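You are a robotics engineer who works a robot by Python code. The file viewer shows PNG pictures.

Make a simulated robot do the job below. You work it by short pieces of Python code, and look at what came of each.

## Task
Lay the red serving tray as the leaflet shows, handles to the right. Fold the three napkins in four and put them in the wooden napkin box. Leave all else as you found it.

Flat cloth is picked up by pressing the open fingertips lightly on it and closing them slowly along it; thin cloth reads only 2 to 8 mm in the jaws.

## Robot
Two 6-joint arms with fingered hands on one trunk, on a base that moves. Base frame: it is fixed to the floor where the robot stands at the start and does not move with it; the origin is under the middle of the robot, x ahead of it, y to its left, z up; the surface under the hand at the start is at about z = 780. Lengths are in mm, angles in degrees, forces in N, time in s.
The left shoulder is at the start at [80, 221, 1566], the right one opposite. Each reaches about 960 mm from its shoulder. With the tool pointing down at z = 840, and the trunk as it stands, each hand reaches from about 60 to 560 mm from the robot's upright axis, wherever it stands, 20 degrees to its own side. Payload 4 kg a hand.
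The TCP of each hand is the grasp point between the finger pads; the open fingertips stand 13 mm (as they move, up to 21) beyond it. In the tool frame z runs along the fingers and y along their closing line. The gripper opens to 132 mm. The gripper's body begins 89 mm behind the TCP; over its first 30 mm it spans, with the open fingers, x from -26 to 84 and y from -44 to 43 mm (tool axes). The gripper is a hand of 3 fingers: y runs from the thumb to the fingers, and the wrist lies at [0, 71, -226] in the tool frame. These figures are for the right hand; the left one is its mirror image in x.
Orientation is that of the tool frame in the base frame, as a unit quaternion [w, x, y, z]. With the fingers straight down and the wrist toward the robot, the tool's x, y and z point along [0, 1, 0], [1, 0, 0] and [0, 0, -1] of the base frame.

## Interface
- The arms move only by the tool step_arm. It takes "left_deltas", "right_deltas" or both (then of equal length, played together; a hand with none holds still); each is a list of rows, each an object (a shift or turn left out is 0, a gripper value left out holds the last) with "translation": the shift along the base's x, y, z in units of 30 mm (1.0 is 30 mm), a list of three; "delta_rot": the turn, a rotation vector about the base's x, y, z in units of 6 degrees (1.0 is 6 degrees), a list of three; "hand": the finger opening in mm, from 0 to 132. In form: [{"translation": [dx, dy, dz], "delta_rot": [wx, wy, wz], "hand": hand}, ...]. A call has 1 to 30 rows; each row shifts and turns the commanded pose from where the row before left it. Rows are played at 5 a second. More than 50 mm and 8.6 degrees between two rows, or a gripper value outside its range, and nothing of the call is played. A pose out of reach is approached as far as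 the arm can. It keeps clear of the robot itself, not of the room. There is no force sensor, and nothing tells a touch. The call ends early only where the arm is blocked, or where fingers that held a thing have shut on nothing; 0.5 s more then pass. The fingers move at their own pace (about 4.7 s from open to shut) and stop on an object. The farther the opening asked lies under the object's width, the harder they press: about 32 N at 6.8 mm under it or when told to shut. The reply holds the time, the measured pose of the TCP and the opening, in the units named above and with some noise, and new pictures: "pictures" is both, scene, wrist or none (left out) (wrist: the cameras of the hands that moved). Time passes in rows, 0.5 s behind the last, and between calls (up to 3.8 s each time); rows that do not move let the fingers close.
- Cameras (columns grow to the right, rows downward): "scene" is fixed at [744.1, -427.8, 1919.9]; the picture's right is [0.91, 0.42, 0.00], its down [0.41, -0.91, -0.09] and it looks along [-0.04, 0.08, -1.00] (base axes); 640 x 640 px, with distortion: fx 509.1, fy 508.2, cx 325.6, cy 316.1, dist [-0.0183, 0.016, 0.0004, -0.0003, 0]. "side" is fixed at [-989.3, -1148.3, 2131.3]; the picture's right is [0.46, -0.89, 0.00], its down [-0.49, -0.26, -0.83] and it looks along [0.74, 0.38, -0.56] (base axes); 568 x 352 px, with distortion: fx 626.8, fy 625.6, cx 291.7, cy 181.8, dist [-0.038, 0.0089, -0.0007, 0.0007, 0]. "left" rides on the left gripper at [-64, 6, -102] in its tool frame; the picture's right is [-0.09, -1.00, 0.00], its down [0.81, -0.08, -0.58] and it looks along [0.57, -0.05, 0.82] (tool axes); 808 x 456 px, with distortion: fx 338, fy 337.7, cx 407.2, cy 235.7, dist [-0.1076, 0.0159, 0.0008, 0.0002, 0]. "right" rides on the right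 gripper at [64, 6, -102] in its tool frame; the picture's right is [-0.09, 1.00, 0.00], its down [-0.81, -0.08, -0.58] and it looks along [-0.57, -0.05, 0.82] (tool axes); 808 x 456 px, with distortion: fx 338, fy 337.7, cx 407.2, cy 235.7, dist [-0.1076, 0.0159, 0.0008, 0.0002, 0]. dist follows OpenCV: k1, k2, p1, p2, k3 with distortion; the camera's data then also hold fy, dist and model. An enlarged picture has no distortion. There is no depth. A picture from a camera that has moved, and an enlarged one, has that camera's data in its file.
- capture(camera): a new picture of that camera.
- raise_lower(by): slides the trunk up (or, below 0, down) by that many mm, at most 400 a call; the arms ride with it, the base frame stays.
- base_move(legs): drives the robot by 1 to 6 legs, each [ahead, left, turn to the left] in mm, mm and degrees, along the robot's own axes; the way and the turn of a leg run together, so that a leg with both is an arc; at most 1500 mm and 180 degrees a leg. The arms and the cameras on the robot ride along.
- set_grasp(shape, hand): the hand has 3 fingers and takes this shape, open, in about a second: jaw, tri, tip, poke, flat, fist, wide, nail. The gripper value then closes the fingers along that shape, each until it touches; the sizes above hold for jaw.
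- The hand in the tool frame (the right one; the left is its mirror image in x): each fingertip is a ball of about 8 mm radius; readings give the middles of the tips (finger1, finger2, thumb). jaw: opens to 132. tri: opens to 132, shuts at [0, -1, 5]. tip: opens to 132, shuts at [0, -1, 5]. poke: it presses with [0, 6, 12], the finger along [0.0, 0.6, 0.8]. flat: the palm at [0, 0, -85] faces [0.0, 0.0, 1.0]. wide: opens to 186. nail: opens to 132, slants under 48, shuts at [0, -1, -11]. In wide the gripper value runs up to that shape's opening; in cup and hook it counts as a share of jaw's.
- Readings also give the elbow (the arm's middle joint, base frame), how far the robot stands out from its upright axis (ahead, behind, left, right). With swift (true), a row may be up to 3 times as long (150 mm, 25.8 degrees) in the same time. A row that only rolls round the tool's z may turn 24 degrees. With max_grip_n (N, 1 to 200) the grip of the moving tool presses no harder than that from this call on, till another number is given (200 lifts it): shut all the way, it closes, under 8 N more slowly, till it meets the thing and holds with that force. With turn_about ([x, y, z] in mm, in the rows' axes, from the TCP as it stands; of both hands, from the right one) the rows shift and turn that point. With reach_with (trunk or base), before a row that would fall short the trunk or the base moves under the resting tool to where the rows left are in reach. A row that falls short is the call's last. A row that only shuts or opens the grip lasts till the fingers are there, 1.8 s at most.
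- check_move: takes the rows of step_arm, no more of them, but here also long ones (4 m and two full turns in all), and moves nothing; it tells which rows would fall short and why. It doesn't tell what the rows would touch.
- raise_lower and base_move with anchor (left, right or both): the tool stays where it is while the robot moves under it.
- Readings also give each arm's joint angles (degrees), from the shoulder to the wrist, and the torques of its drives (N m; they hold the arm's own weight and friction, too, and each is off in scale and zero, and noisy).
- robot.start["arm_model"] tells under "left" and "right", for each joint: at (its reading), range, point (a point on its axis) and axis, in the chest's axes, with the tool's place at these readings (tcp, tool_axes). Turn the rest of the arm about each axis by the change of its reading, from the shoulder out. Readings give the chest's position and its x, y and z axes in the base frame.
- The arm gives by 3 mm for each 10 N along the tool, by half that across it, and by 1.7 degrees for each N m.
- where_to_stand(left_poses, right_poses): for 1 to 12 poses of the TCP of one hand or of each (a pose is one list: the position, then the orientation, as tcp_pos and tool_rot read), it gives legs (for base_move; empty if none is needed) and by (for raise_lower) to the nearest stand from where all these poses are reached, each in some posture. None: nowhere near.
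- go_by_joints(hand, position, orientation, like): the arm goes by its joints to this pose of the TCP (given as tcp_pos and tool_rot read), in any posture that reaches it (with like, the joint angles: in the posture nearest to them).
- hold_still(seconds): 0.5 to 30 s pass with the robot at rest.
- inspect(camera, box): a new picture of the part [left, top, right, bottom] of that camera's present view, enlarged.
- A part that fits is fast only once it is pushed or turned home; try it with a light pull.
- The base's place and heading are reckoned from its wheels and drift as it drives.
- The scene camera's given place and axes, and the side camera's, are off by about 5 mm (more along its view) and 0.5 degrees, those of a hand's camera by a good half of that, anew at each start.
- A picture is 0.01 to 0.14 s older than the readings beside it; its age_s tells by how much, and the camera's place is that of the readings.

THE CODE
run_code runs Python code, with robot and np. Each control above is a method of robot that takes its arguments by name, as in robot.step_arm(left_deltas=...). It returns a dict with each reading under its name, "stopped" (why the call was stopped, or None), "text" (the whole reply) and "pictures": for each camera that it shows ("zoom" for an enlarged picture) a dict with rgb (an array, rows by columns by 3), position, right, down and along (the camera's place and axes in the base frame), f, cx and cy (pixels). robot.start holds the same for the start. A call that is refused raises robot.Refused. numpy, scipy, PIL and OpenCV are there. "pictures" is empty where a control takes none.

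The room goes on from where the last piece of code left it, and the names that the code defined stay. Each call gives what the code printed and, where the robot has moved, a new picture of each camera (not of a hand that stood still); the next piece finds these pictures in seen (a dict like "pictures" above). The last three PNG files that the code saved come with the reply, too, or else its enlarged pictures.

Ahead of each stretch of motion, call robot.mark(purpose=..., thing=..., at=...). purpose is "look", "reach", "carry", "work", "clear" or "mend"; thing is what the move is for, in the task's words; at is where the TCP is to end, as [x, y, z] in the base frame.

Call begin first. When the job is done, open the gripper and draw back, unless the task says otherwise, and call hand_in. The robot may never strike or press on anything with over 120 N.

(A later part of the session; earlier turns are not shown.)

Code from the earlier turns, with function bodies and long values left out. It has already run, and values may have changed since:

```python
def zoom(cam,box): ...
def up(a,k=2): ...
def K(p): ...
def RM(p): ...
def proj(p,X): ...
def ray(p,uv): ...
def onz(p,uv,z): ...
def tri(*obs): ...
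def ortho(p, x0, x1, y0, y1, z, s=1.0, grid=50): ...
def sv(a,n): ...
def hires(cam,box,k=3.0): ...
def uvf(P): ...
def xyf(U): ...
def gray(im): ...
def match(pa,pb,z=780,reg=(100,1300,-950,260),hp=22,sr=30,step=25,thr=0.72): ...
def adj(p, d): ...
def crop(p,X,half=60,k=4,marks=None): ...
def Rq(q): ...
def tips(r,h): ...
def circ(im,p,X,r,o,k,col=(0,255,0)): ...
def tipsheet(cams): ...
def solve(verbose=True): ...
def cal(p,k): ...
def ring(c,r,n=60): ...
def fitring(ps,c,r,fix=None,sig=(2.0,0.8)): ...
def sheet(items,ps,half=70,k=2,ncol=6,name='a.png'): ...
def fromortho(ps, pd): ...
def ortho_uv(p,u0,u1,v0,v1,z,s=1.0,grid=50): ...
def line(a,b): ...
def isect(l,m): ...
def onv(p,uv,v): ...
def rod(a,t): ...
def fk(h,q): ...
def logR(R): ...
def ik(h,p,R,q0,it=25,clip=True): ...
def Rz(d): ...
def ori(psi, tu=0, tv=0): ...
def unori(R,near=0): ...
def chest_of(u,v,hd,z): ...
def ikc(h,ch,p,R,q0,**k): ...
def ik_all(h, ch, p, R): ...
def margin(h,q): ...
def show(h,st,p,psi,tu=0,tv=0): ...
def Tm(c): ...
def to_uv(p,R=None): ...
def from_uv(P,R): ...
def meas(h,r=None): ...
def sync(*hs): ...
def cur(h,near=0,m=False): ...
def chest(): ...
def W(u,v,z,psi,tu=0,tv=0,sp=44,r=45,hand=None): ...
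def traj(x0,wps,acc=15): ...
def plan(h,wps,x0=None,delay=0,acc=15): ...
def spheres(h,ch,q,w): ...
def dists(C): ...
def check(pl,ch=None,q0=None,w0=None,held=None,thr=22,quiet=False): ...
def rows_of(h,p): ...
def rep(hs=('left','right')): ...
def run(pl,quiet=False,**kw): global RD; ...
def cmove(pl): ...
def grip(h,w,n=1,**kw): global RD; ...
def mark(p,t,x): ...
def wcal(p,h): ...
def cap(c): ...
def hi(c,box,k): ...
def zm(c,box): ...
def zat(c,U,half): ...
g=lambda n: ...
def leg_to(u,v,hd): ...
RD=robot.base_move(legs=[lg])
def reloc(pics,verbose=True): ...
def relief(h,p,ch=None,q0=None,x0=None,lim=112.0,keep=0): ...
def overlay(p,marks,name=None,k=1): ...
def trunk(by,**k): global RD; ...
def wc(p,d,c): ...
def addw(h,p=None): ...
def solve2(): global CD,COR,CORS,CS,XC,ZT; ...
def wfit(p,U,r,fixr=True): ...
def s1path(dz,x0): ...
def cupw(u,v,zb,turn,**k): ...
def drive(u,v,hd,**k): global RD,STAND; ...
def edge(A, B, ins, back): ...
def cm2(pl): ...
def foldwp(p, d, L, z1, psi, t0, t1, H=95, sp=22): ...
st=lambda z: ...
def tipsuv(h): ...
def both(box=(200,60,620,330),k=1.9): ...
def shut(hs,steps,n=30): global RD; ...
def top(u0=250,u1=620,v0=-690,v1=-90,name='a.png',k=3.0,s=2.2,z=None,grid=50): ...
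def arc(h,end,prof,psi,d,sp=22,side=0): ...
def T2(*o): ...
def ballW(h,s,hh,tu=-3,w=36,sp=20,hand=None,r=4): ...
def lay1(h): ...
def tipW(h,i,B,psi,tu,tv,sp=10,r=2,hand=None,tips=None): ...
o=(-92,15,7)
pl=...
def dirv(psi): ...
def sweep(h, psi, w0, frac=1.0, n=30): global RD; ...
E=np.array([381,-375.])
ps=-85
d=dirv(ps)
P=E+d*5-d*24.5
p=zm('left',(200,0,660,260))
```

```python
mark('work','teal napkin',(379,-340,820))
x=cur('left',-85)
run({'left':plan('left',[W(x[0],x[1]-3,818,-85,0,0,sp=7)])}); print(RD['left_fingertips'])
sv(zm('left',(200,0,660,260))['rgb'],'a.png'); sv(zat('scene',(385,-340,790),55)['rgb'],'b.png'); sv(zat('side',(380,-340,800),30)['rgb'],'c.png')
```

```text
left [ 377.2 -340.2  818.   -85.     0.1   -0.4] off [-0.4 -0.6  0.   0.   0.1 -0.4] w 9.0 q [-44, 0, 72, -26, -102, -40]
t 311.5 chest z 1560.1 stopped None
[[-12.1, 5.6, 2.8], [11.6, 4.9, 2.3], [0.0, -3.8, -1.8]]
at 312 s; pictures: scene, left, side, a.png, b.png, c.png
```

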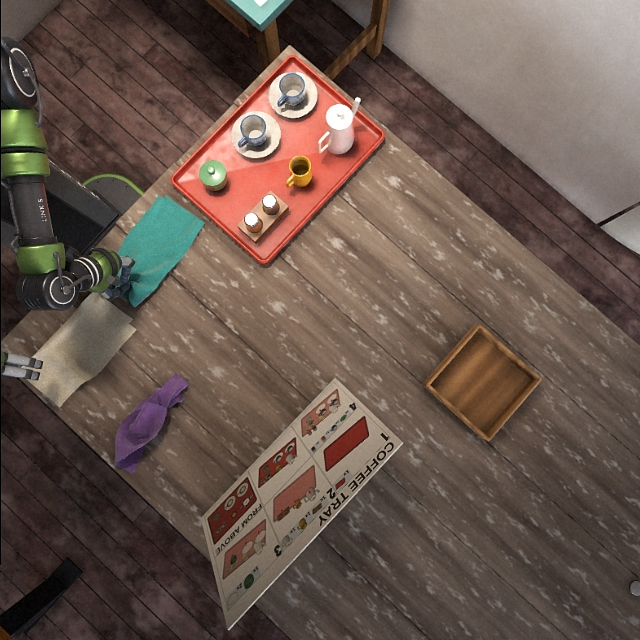

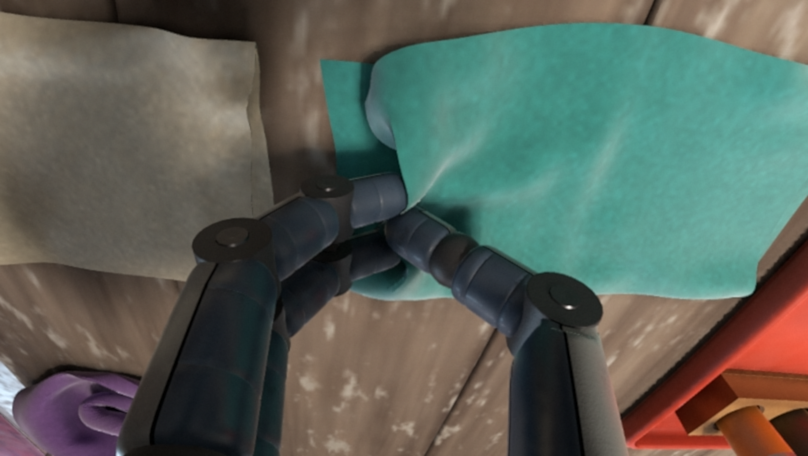

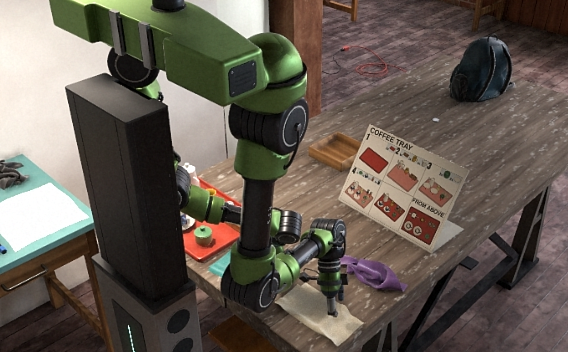

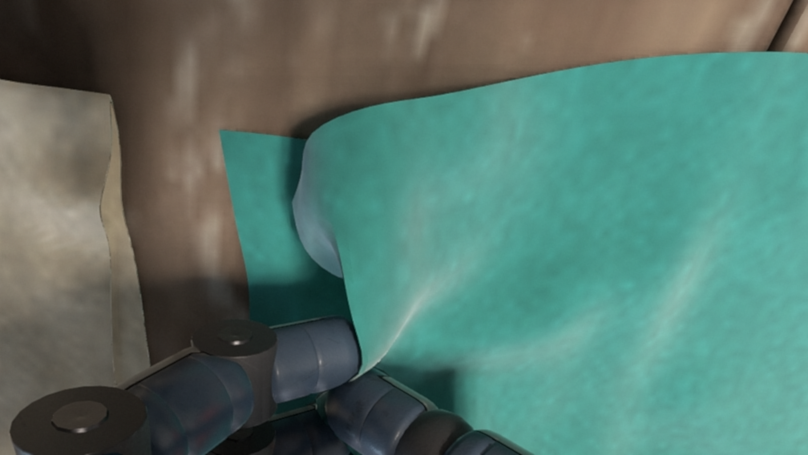

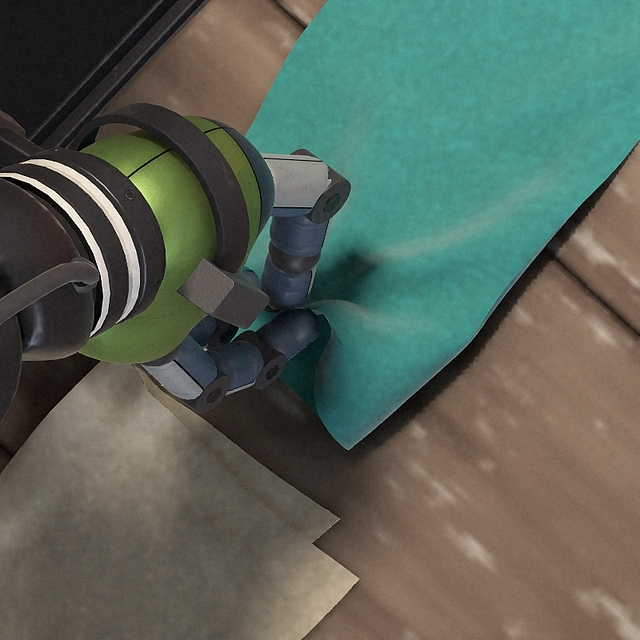

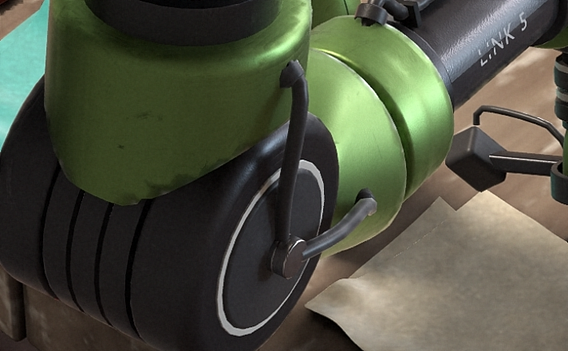

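```python
mark('mend','teal napkin',(378,-345,797))
run({'left':plan('left',[W(380,-352,836,-85,0,0,sp=7)])})
sv(zm('left',(200,0,660,260))['rgb'],'a.png'); sv(zat('scene',(375,-340,790),55)['rgb'],'b.png'); sv(zm('right',(200,0,620,236))['rgb'],'c.png')
```

```text
left [ 379.4 -352.9  835.7  -85.     0.2   -0.3] off [-0.6 -0.9 -0.3  0.   0.2 -0.3] w 9.0 q [-45, 1, 74, -26, -106, -41]
t 313.2 chest z 1560.1 stopped None
at 313 s; pictures: scene, left, side, a.png, b.png, c.png
```

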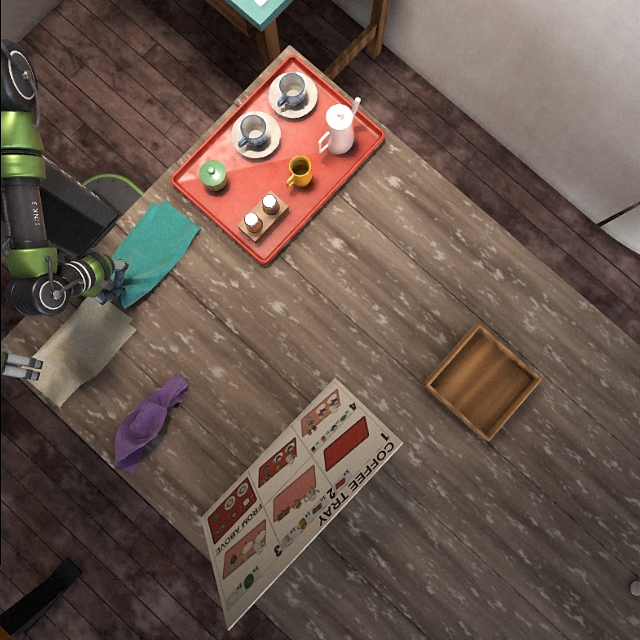

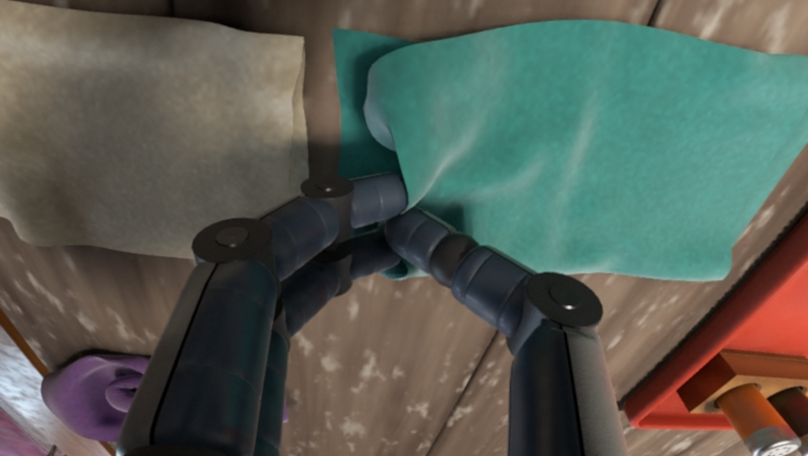

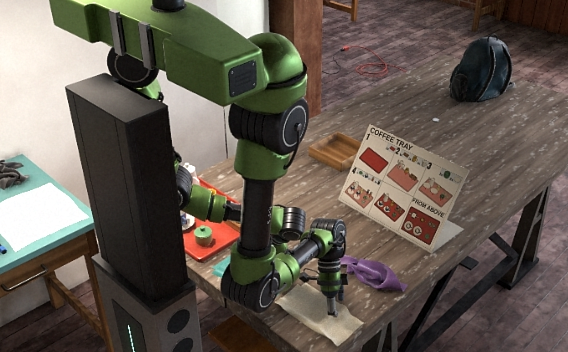

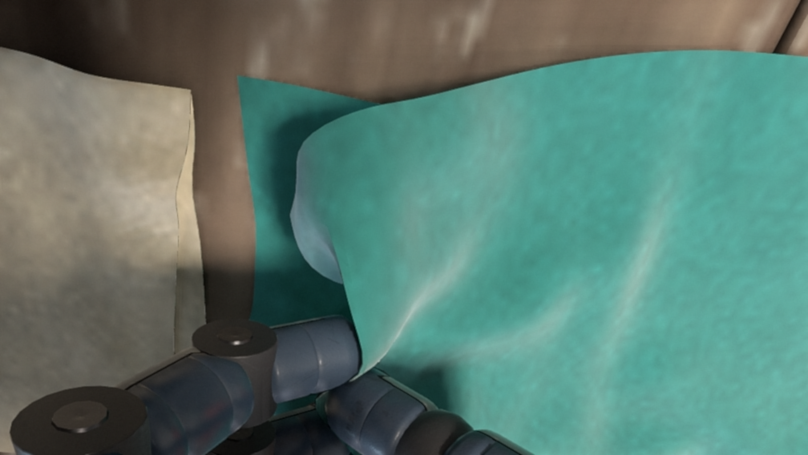

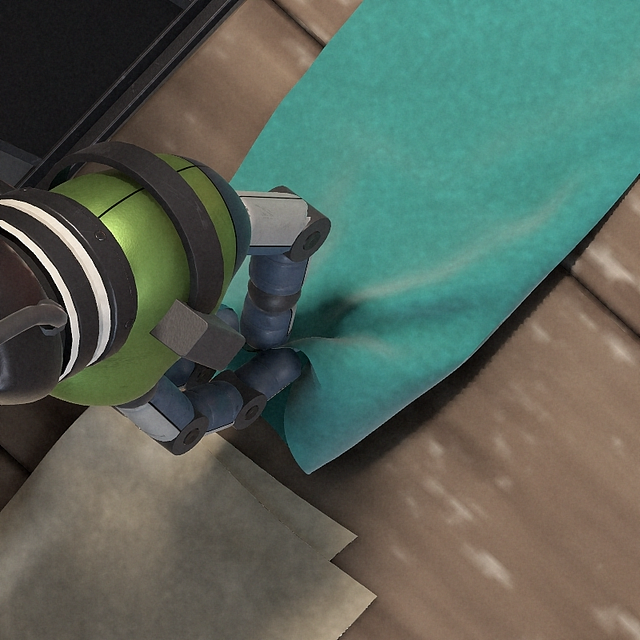

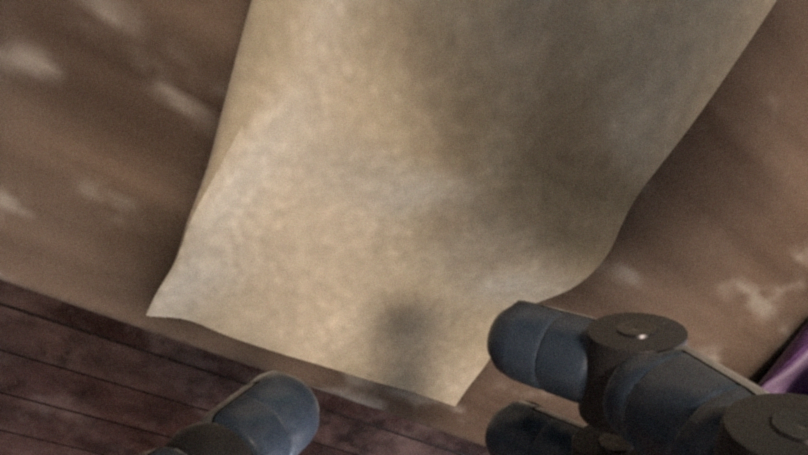

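```python
p=seen['left']; print([uvf(onz(p,q,782.5)).round(1) for q in [(333,28),(341,170)]])
pl={'left':plan('left',[W(378.5,-347,834,-85,2.5,-30,sp=8,r=4),W(376.5,-326,806,-85,2.5,-30,sp=7)])}; check(pl); run(pl)
sv(zm('left',(200,0,660,260))['rgb'],'a.png'); top(name='b.png',u1=500,v0=-440,v1=-110,s=3)
```

```text
[array([ 328.2, -393.5,  782.5]), array([ 390.9, -385. ,  782.5])]
left rows 26 ik err 0.0 margin 10 @0 [-44, 1, 74, -25, -105, -41] max step 1 end [-24, -11, 82, -9, -76, -59]
  near: {'l:table': (6, 'tip', 25)} arms (5, 'wrist', 'wrist', 0)
left [ 375.2 -325.8  806.3  -85.1    2.4  -30.5] off [-1.3  0.2  0.3 -0.1 -0.1 -0.5] w 7.1 q [-23, -12, 83, -8, -76, -60]
t 319.0 chest z 1560.1 stopped None
at 319 s; pictures: scene, left, side, a.png, b.png
```

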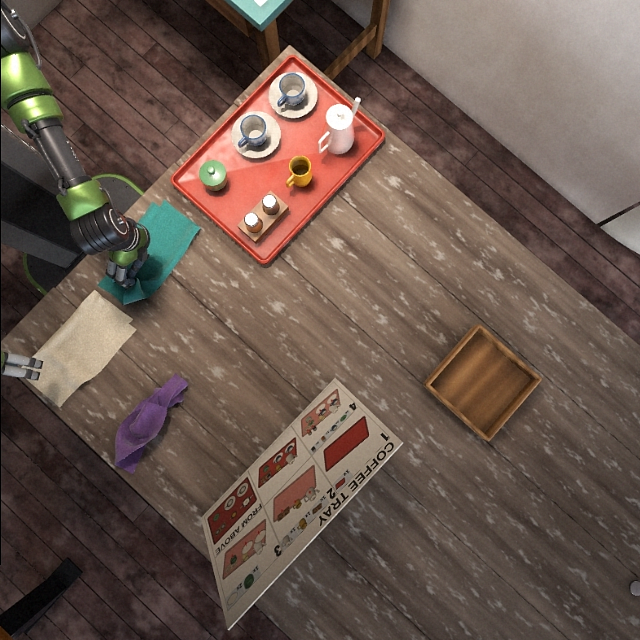

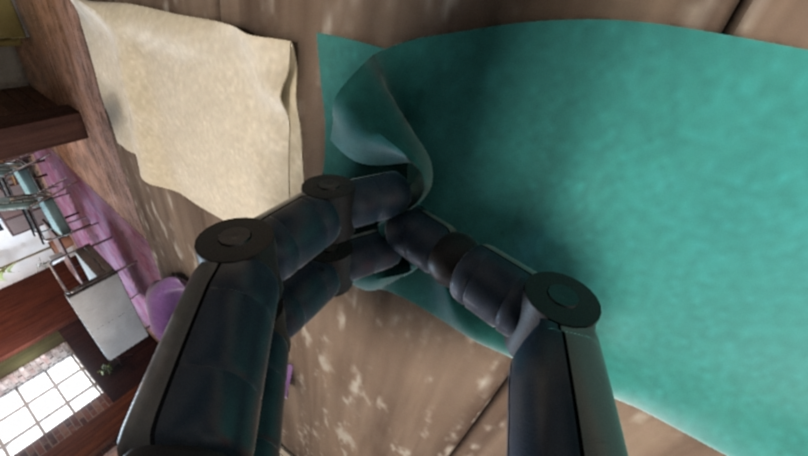

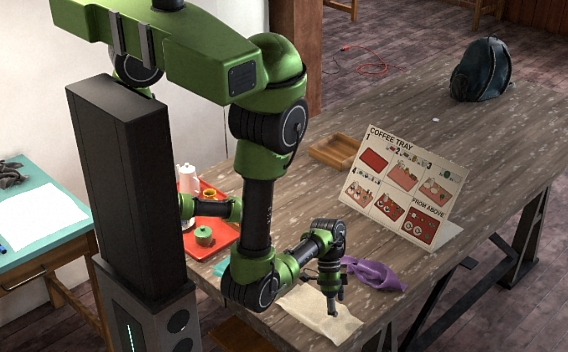

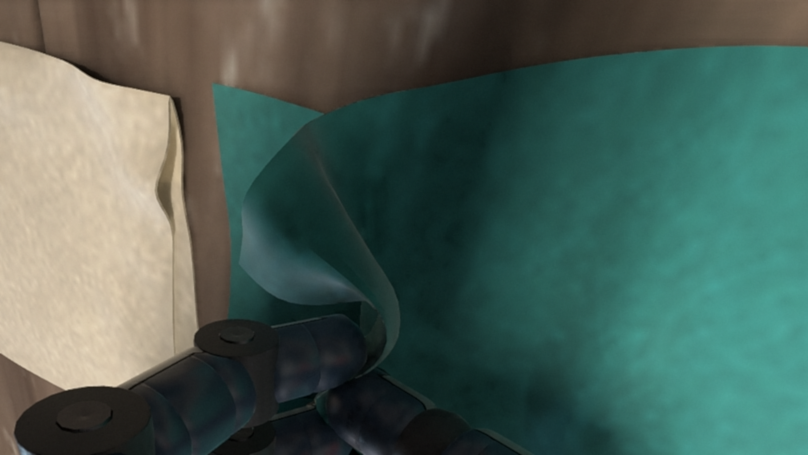

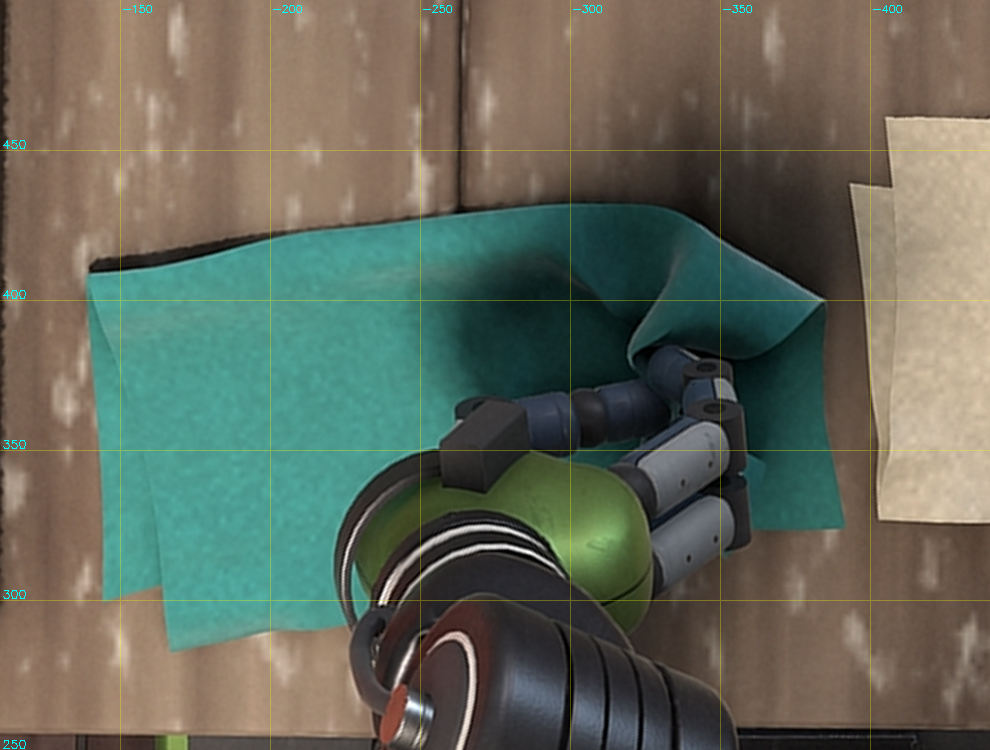

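```python
x=cur('left',-85)
run({'left':plan('left',[W(x[0]+2,x[1]-10,809,-85,2,-24,sp=4,hand=20,r=1)])})
shut(['left'],[34])
pl={'left':plan('left',[W(376,-345,826,-85,0,-5,sp=12)])}; check(pl); run(pl)
sv(zm('left',(200,0,660,260))['rgb'],'a.png'); top(name='b.png',u1=500,v0=-440,v1=-110,s=3)
```

```text
left [ 377.5 -335.9  808.4  -85.     2.   -24.3] off [-1.   0.1 -0.6 -0.   0.  -0.3] w 20.5 q [-30, -10, 82, -13, -81, -53]
t 321.3 chest z 1560.1 stopped None
[(34.1, [[-13.2, 24.5, 5.3], [12.2, 25.0, 5.2], [-0.1, -26.2, 3.9]])] None
left [ 377.7 -336.   808.4  -85.     2.1  -24.4] off [-0.8 -0.  -0.6 -0.   0.1 -0.4] w 34.1 q [-30, -10, 82, -13, -81, -53]
t 322.1 chest z 1560.1 stopped None
left rows 10 ik err 0.0 margin 14 @9 [-42, -1, 76, -23, -101, -43] max step 2 end [-42, -1, 76, -23, -101, -43]
  near: {'l:table': (7, 'tip', 0)} arms (27, 'wrist', 'wrist', 9)
left [ 375.1 -345.6  826.3  -84.8   -0.1   -5.3] off [-0.9 -0.6  0.3  0.2 -0.1 -0.3] w 34.1 q [-42, -2, 77, -23, -101, -42]
t 324.5 chest z 1560.1 stopped None
at 324 s; pictures: scene, left, side, a.png, b.png
```

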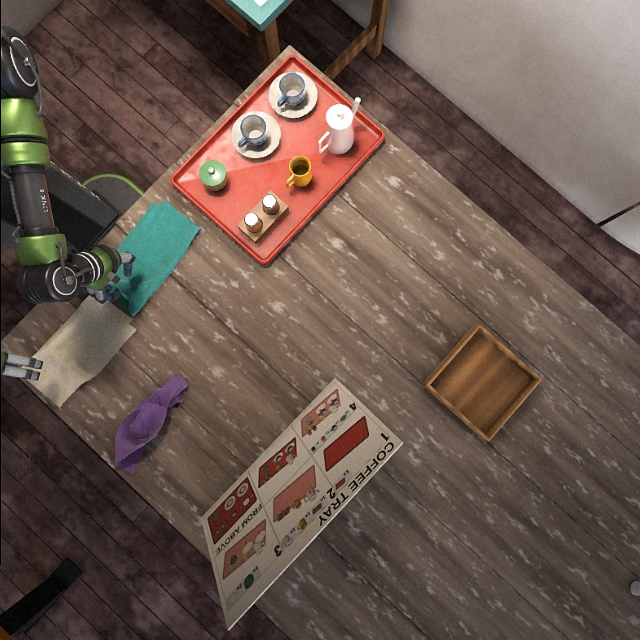

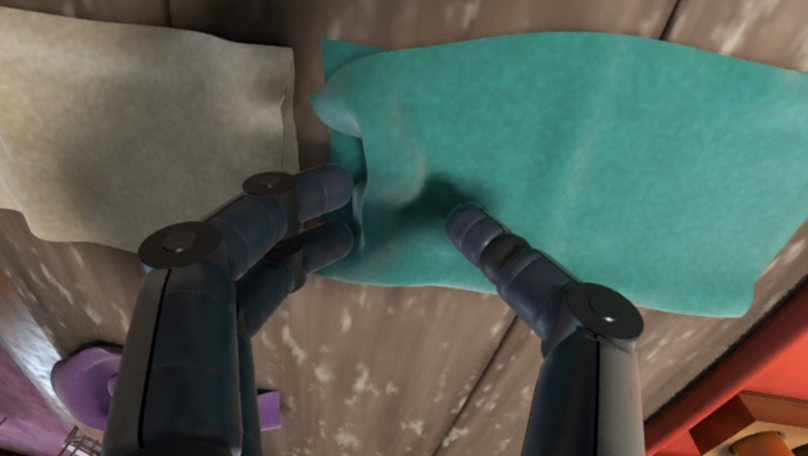

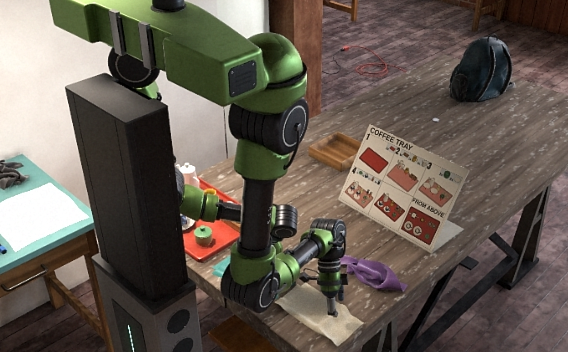

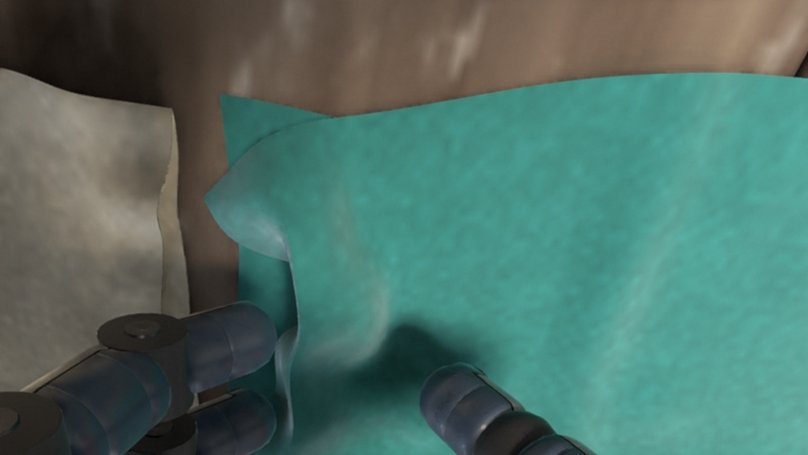

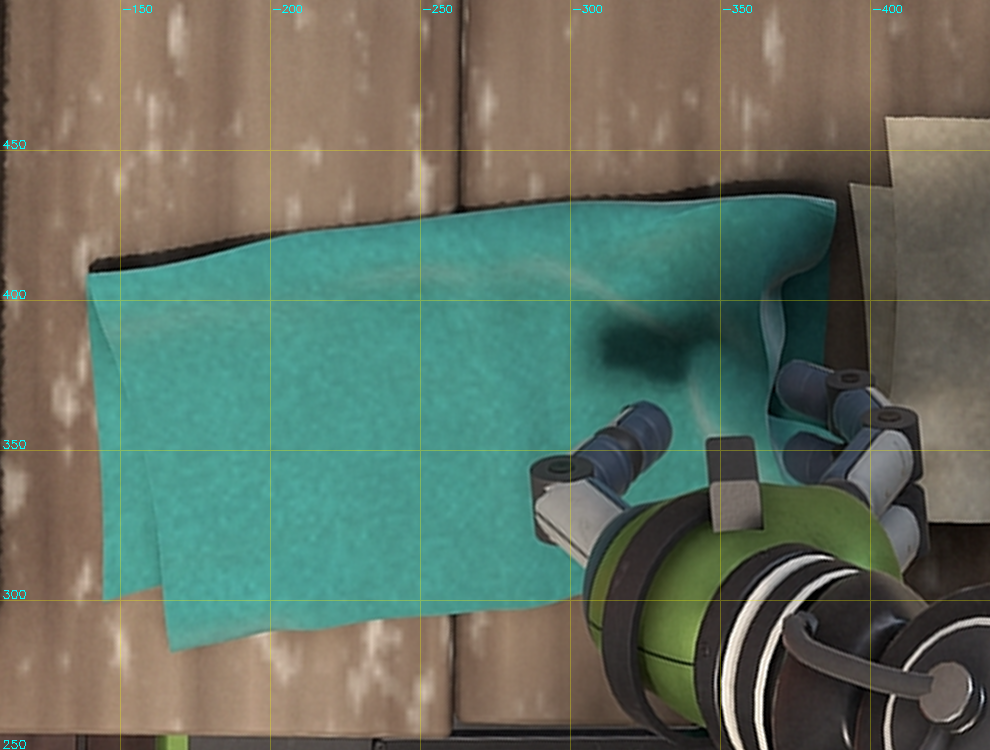

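```python
ps=-85; d=dirv(ps); F=np.array([383,-380.5]); P=F-d*18.5
mark('reach','teal napkin',(*P,793))
run({'left':plan('left',[W(*P,806,ps,0,-0.5,sp=9,r=2,hand=20),W(*P,792.5,ps,0,-0.5,sp=4)])}); print(tipsuv('left'))
sv(zm('left',(200,30,600,290))['rgb'],'a.png')
x=cur('left',ps)
run({'left':[(np.r_[x[:2]-d*s,x[2:]],w) for s,w in ((2,24.),(4,28.),(6,32.),(6,32.))]}); print(tipsuv('left'))
sv(zm('left',(200,30,600,290))['rgb'],'b.png'); top(name='c.png',u1=500,v0=-440,v1=-110,s=3)
```

```text
left [ 380.7 -362.5  794.7  -84.7   -0.    -0.5] off [-0.6 -0.4  2.2  0.3 -0.   0. ] w 21.1 q [-45, 6, 61, -24, -98, -36]
t 326.2 chest z 1560.3 stopped None
[[ 370.4 -381.8  789.7]
 [ 394.2 -378.8  789.8]
 [ 380.  -344.2  790.6]]
left [ 381.1 -357.8  794.7  -84.7    0.1   -0.3] off [ 0.2 -1.7  2.2  0.3  0.1  0.2] w 35.6 q [-45, 5, 62, -24, -98, -37]
t 327.6 chest z 1560.1 stopped None
[[ 371.2 -382.9  789.6]
 [ 394.6 -379.9  790.3]
 [ 378.5 -330.8  790.5]]
at 328 s; pictures: scene, left, side, a.png, b.png, c.png
```

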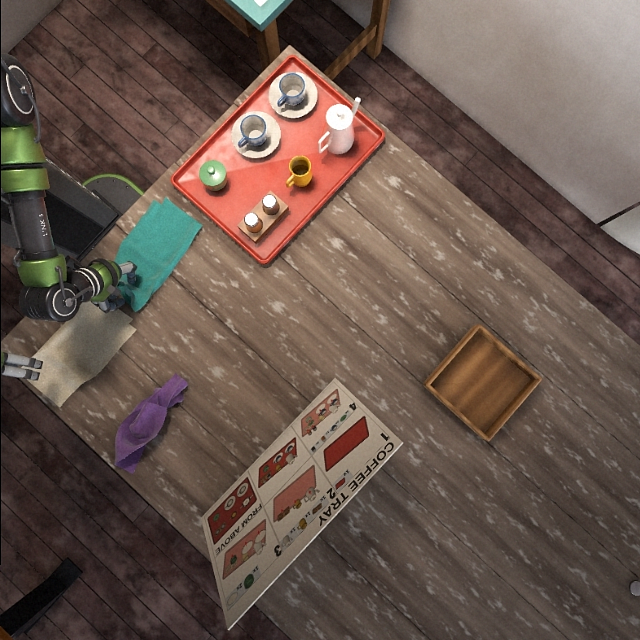

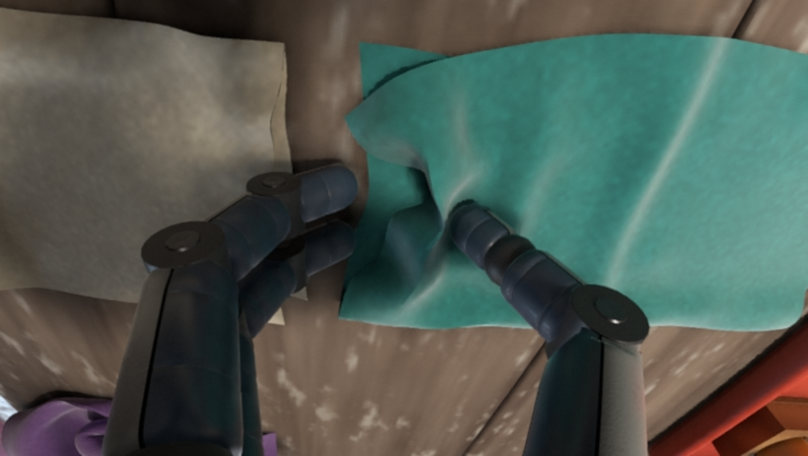

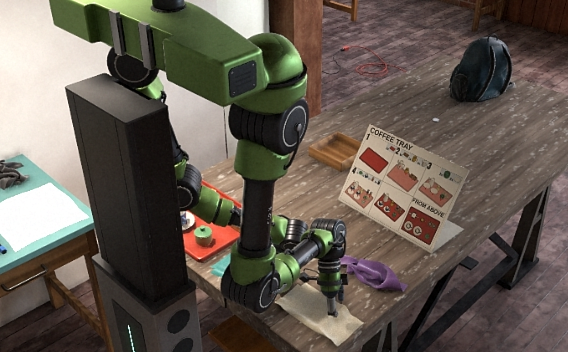

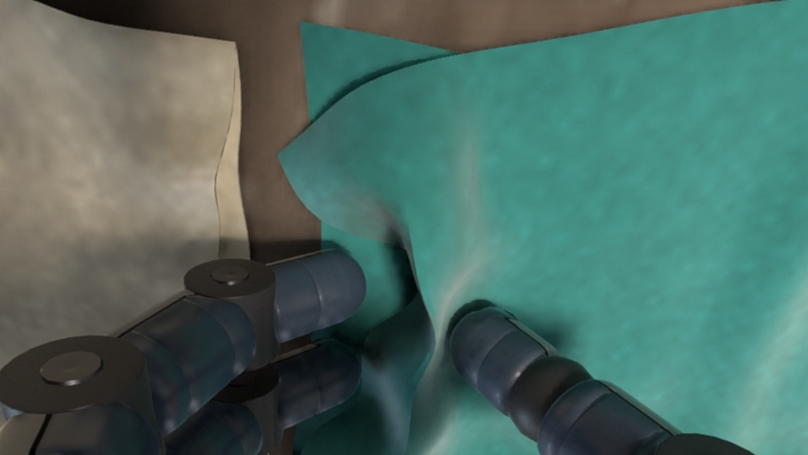

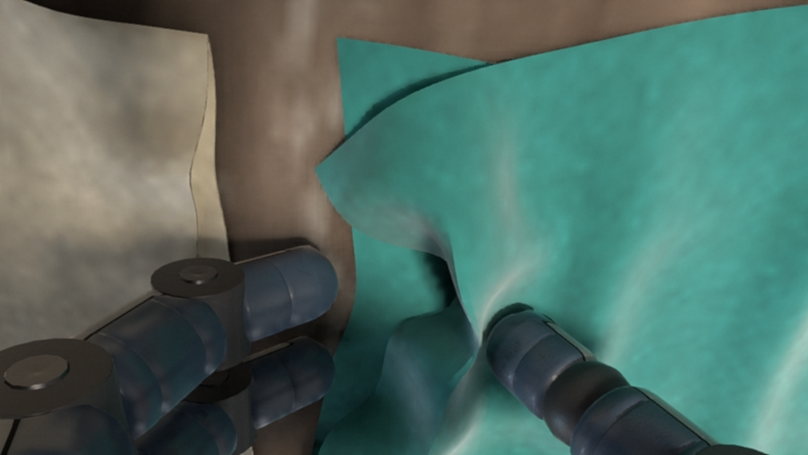

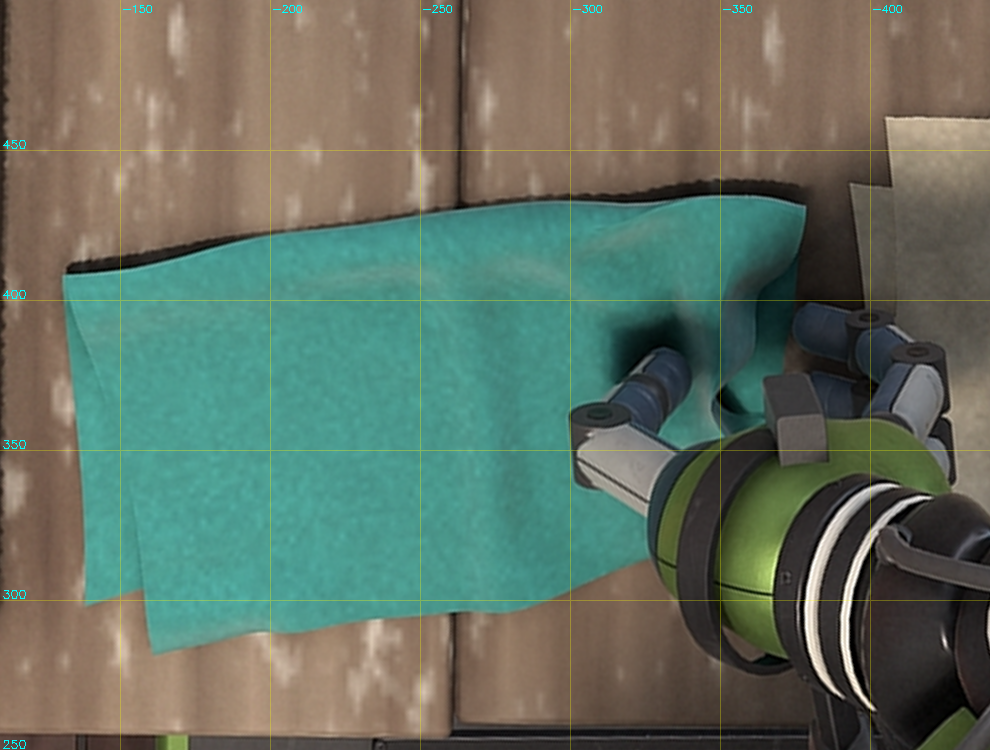

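```python
x=cur('left',ps)
run({'left':[(np.r_[x[:2]-d*s,x[2:]],w) for s,w in ((2,28.),(4,24.),(6,20.),(8,16.),(10,13.))]}); print(tipsuv('left'))
sv(zm('left',(200,30,600,290))['rgb'],'a.png')
```

```text
left [ 378.7 -346.2  792.9  -84.7   -0.1   -0.7] off [-1.3 -0.   0.4  0.3 -0.1 -0.2] w 8.4 q [-44, 3, 64, -25, -98, -38]
t 329.3 chest z 1560.1 stopped None
[[ 367.6 -355.7  789.7]
 [ 391.7 -353.   790.8]
 [ 378.3 -341.7  793. ]]
at 329 s; pictures: scene, left, side, a.png
```

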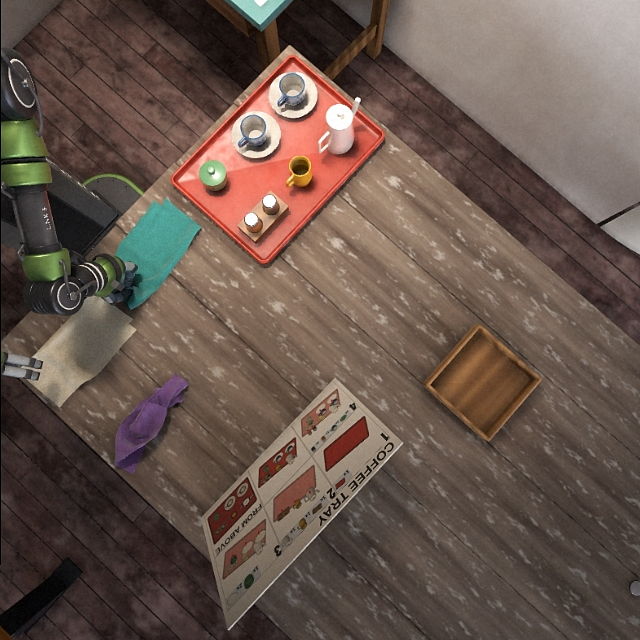

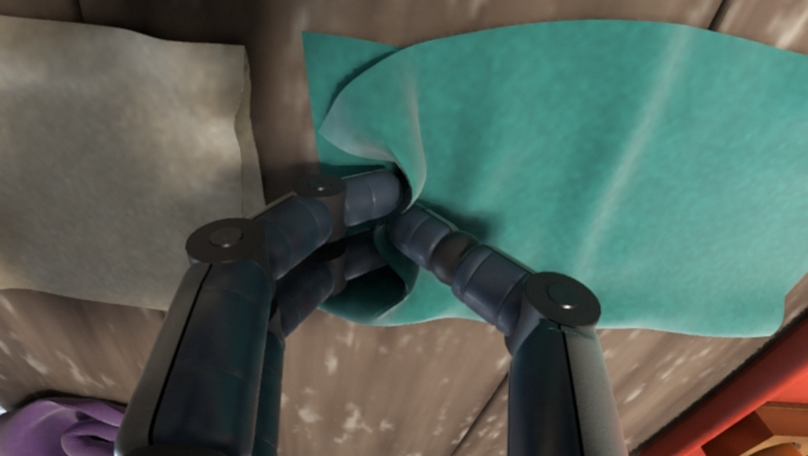

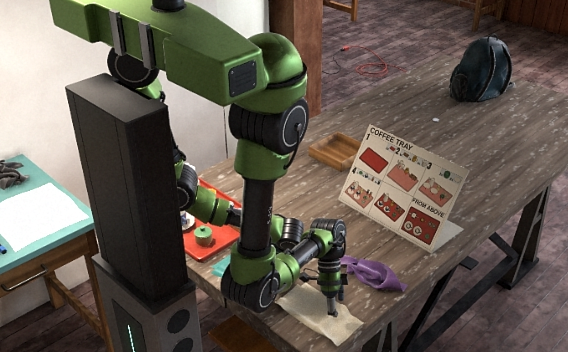

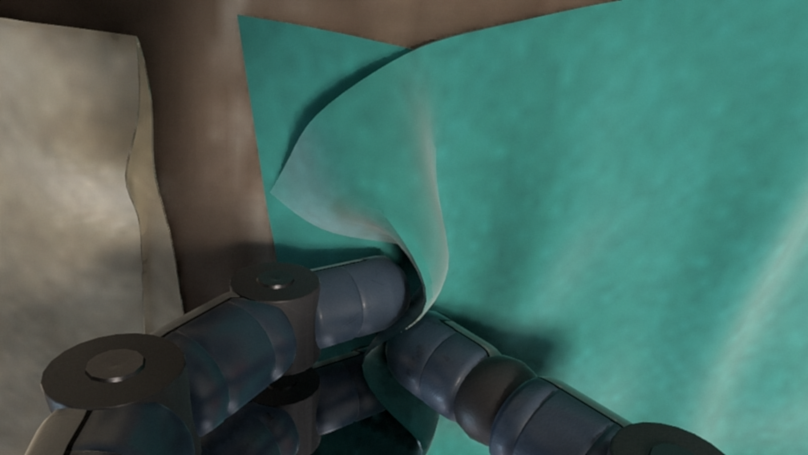

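```python
rep(); p=zm('left',(200,30,600,290))
for q in [(239,15),(273,250),(408,48)]: print(uvf(onz(p,q,782.5)).round(1))
sv(zm('left',(280,130,480,350))['rgb'],'a.png'); sv(zat('scene',(385,-350,790),45)['rgb'],'b.png')
```

```text
left [ 378.7 -346.2  792.9  -84.7   -0.1   -0.7] off [-1.3 -0.   0.4  0.3 -0.1 -0.2] w 8.4 q [-44, 3, 64, -25, -98, -38]
right [ 375.4 -599.6  879.3   34.9   14.1   -0.1] off [ 0.8 -0.5 -0.4 -0.1  0.1 -0. ] w 35.6 q [-11, -18, 101, -18, -106, -22]
t 329.3 chest z 1560.1 stopped None
[ 323.7 -387.9  782.5]
[ 367.1 -380.4  782.5]
[ 323.1 -357.7  782.5]
at 330 s; pictures: a.png, b.png
```

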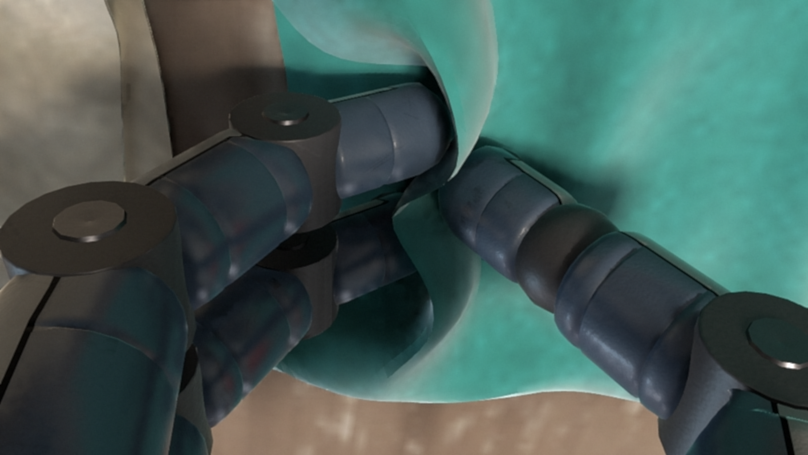

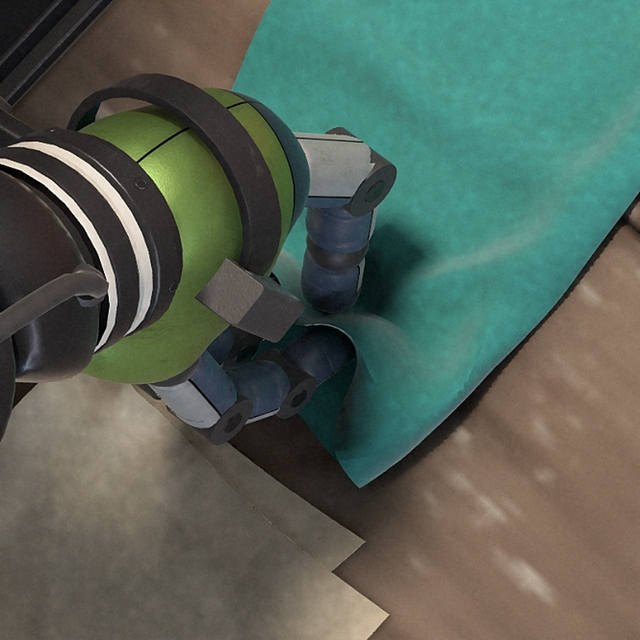

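```python
mark('mend','teal napkin',(379,-340,790))
x=cur('left',ps); P=np.array([381,-375.5])-d*22.5
run({'left':[(np.r_[x[:2]+(P-x[:2])*s,z,ps,0,tv],w) for s,z,tv,w in ((0.2,795,-2,14.),(0.5,797,-3,19.),(0.8,797.5,-3,24.),(1,797.5,-3,28.),(1,797,-1,28.),(1,794,1.0,28.),(1,791,1.0,28.),(1,789.8,1.0,28.))]}); print(tipsuv('left'))
sv(zm('left',(200,30,600,290))['rgb'],'a.png')
x=cur('left',ps)
run({'left':[(np.r_[x[:2]-d*s,x[2:]],w) for s,w in ((2.5,24.),(5,20.),(7,17.))]}); print(tipsuv('left'))
sv(zm('left',(200,30,600,290))['rgb'],'b.png')
```

```text
left [ 378.  -353.9  794.3  -84.7    0.     0.9] off [-1.  -0.8  4.5  0.3  0.  -0.1] w 29.8 q [-45, 5, 62, -25, -99, -36]
t 331.9 chest z 1560.3 stopped None
[[ 368.4 -376.4  788.7]
 [ 392.4 -374.7  788.6]
 [ 375.8 -330.5  790.6]]
left [ 377.5 -346.8  791.5  -84.7    0.1    0.8] off [-0.9 -0.7  1.7  0.3  0.1 -0.2] w 12.1 q [-45, 4, 62, -25, -99, -37]
t 333.0 chest z 1560.2 stopped None
[[ 365.8 -355.6  789.2]
 [ 389.9 -353.7  789. ]
 [ 376.7 -341.7  792.8]]
at 333 s; pictures: scene, left, side, a.png, b.png
```

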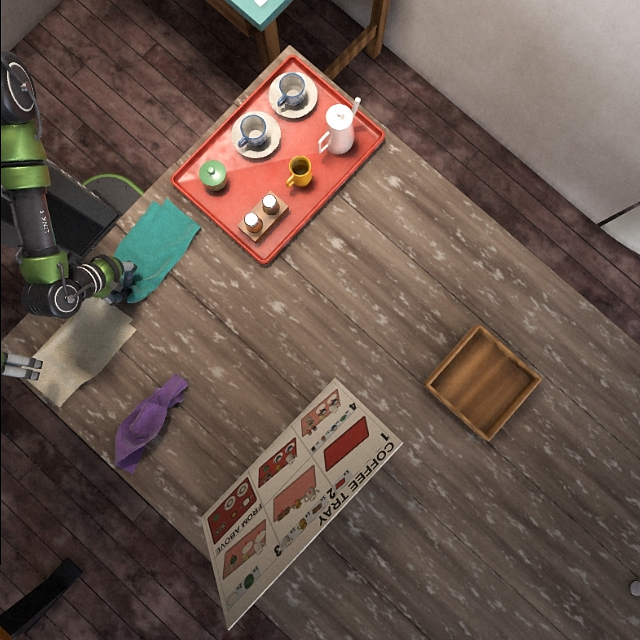

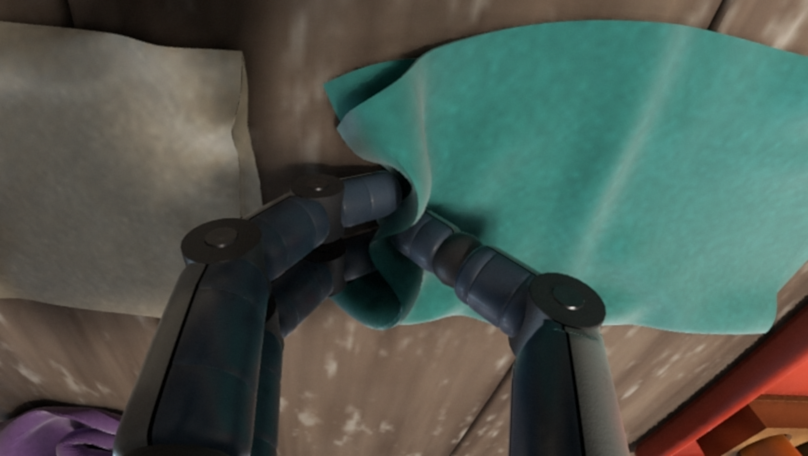

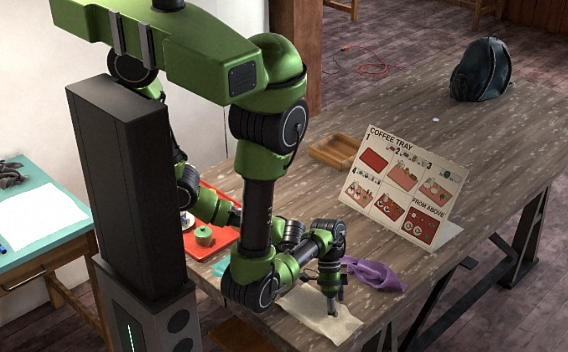

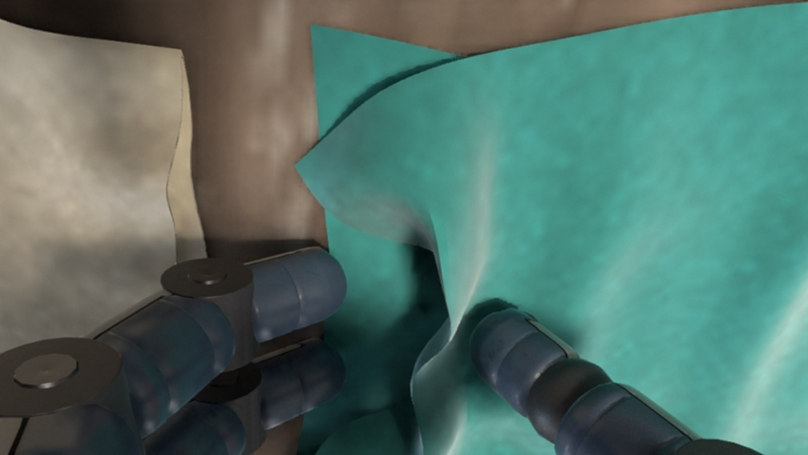

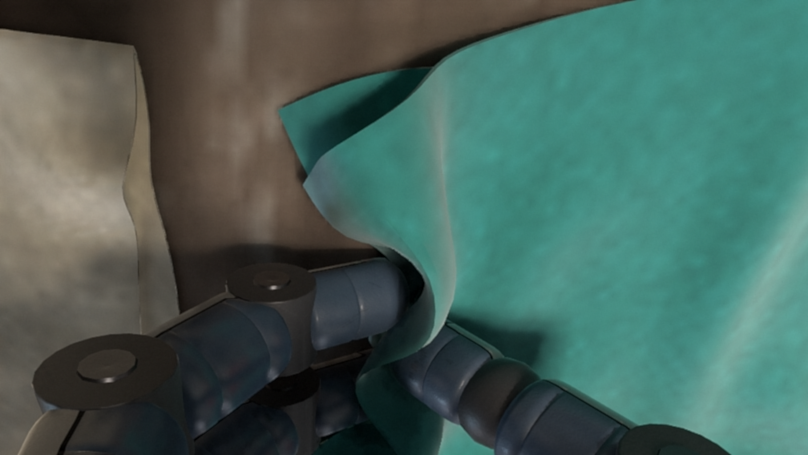

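```python
shut(['left'],[0,0])
mark('work','teal napkin',(379,-340,825))
x=cur('left',ps)
run({'left':plan('left',[W(x[0],x[1]+8,825,ps,0,-3,sp=8)])}); print(RD['left_fingertips'])
sv(zm('left',(200,0,660,260))['rgb'],'a.png'); sv(zat('scene',(375,-330,790),55)['rgb'],'b.png')
```

```text
[(7.8, [[-12.0, 7.3, 2.8], [11.5, 6.5, 2.0], [0.3, -4.8, 0.4]])] None
left [ 377.7 -346.9  791.5  -84.7    0.1    0.8] off [-0.8 -0.8  1.7  0.3  0.1 -0.2] w 7.8 q [-45, 4, 62, -25, -99, -37]
t 334.2 chest z 1560.1 stopped None
left [ 377.3 -338.6  824.7  -84.8   -0.2   -3.2] off [-1.1 -0.5 -0.3  0.2 -0.2 -0.2] w 7.4 q [-42, -2, 76, -24, -102, -42]
t 335.8 chest z 1560.1 stopped None
[[-12.0, 7.3, 2.8], [11.5, 6.5, 2.0], [0.3, -4.8, 0.4]]
at 336 s; pictures: scene, left, side, a.png, b.png
```

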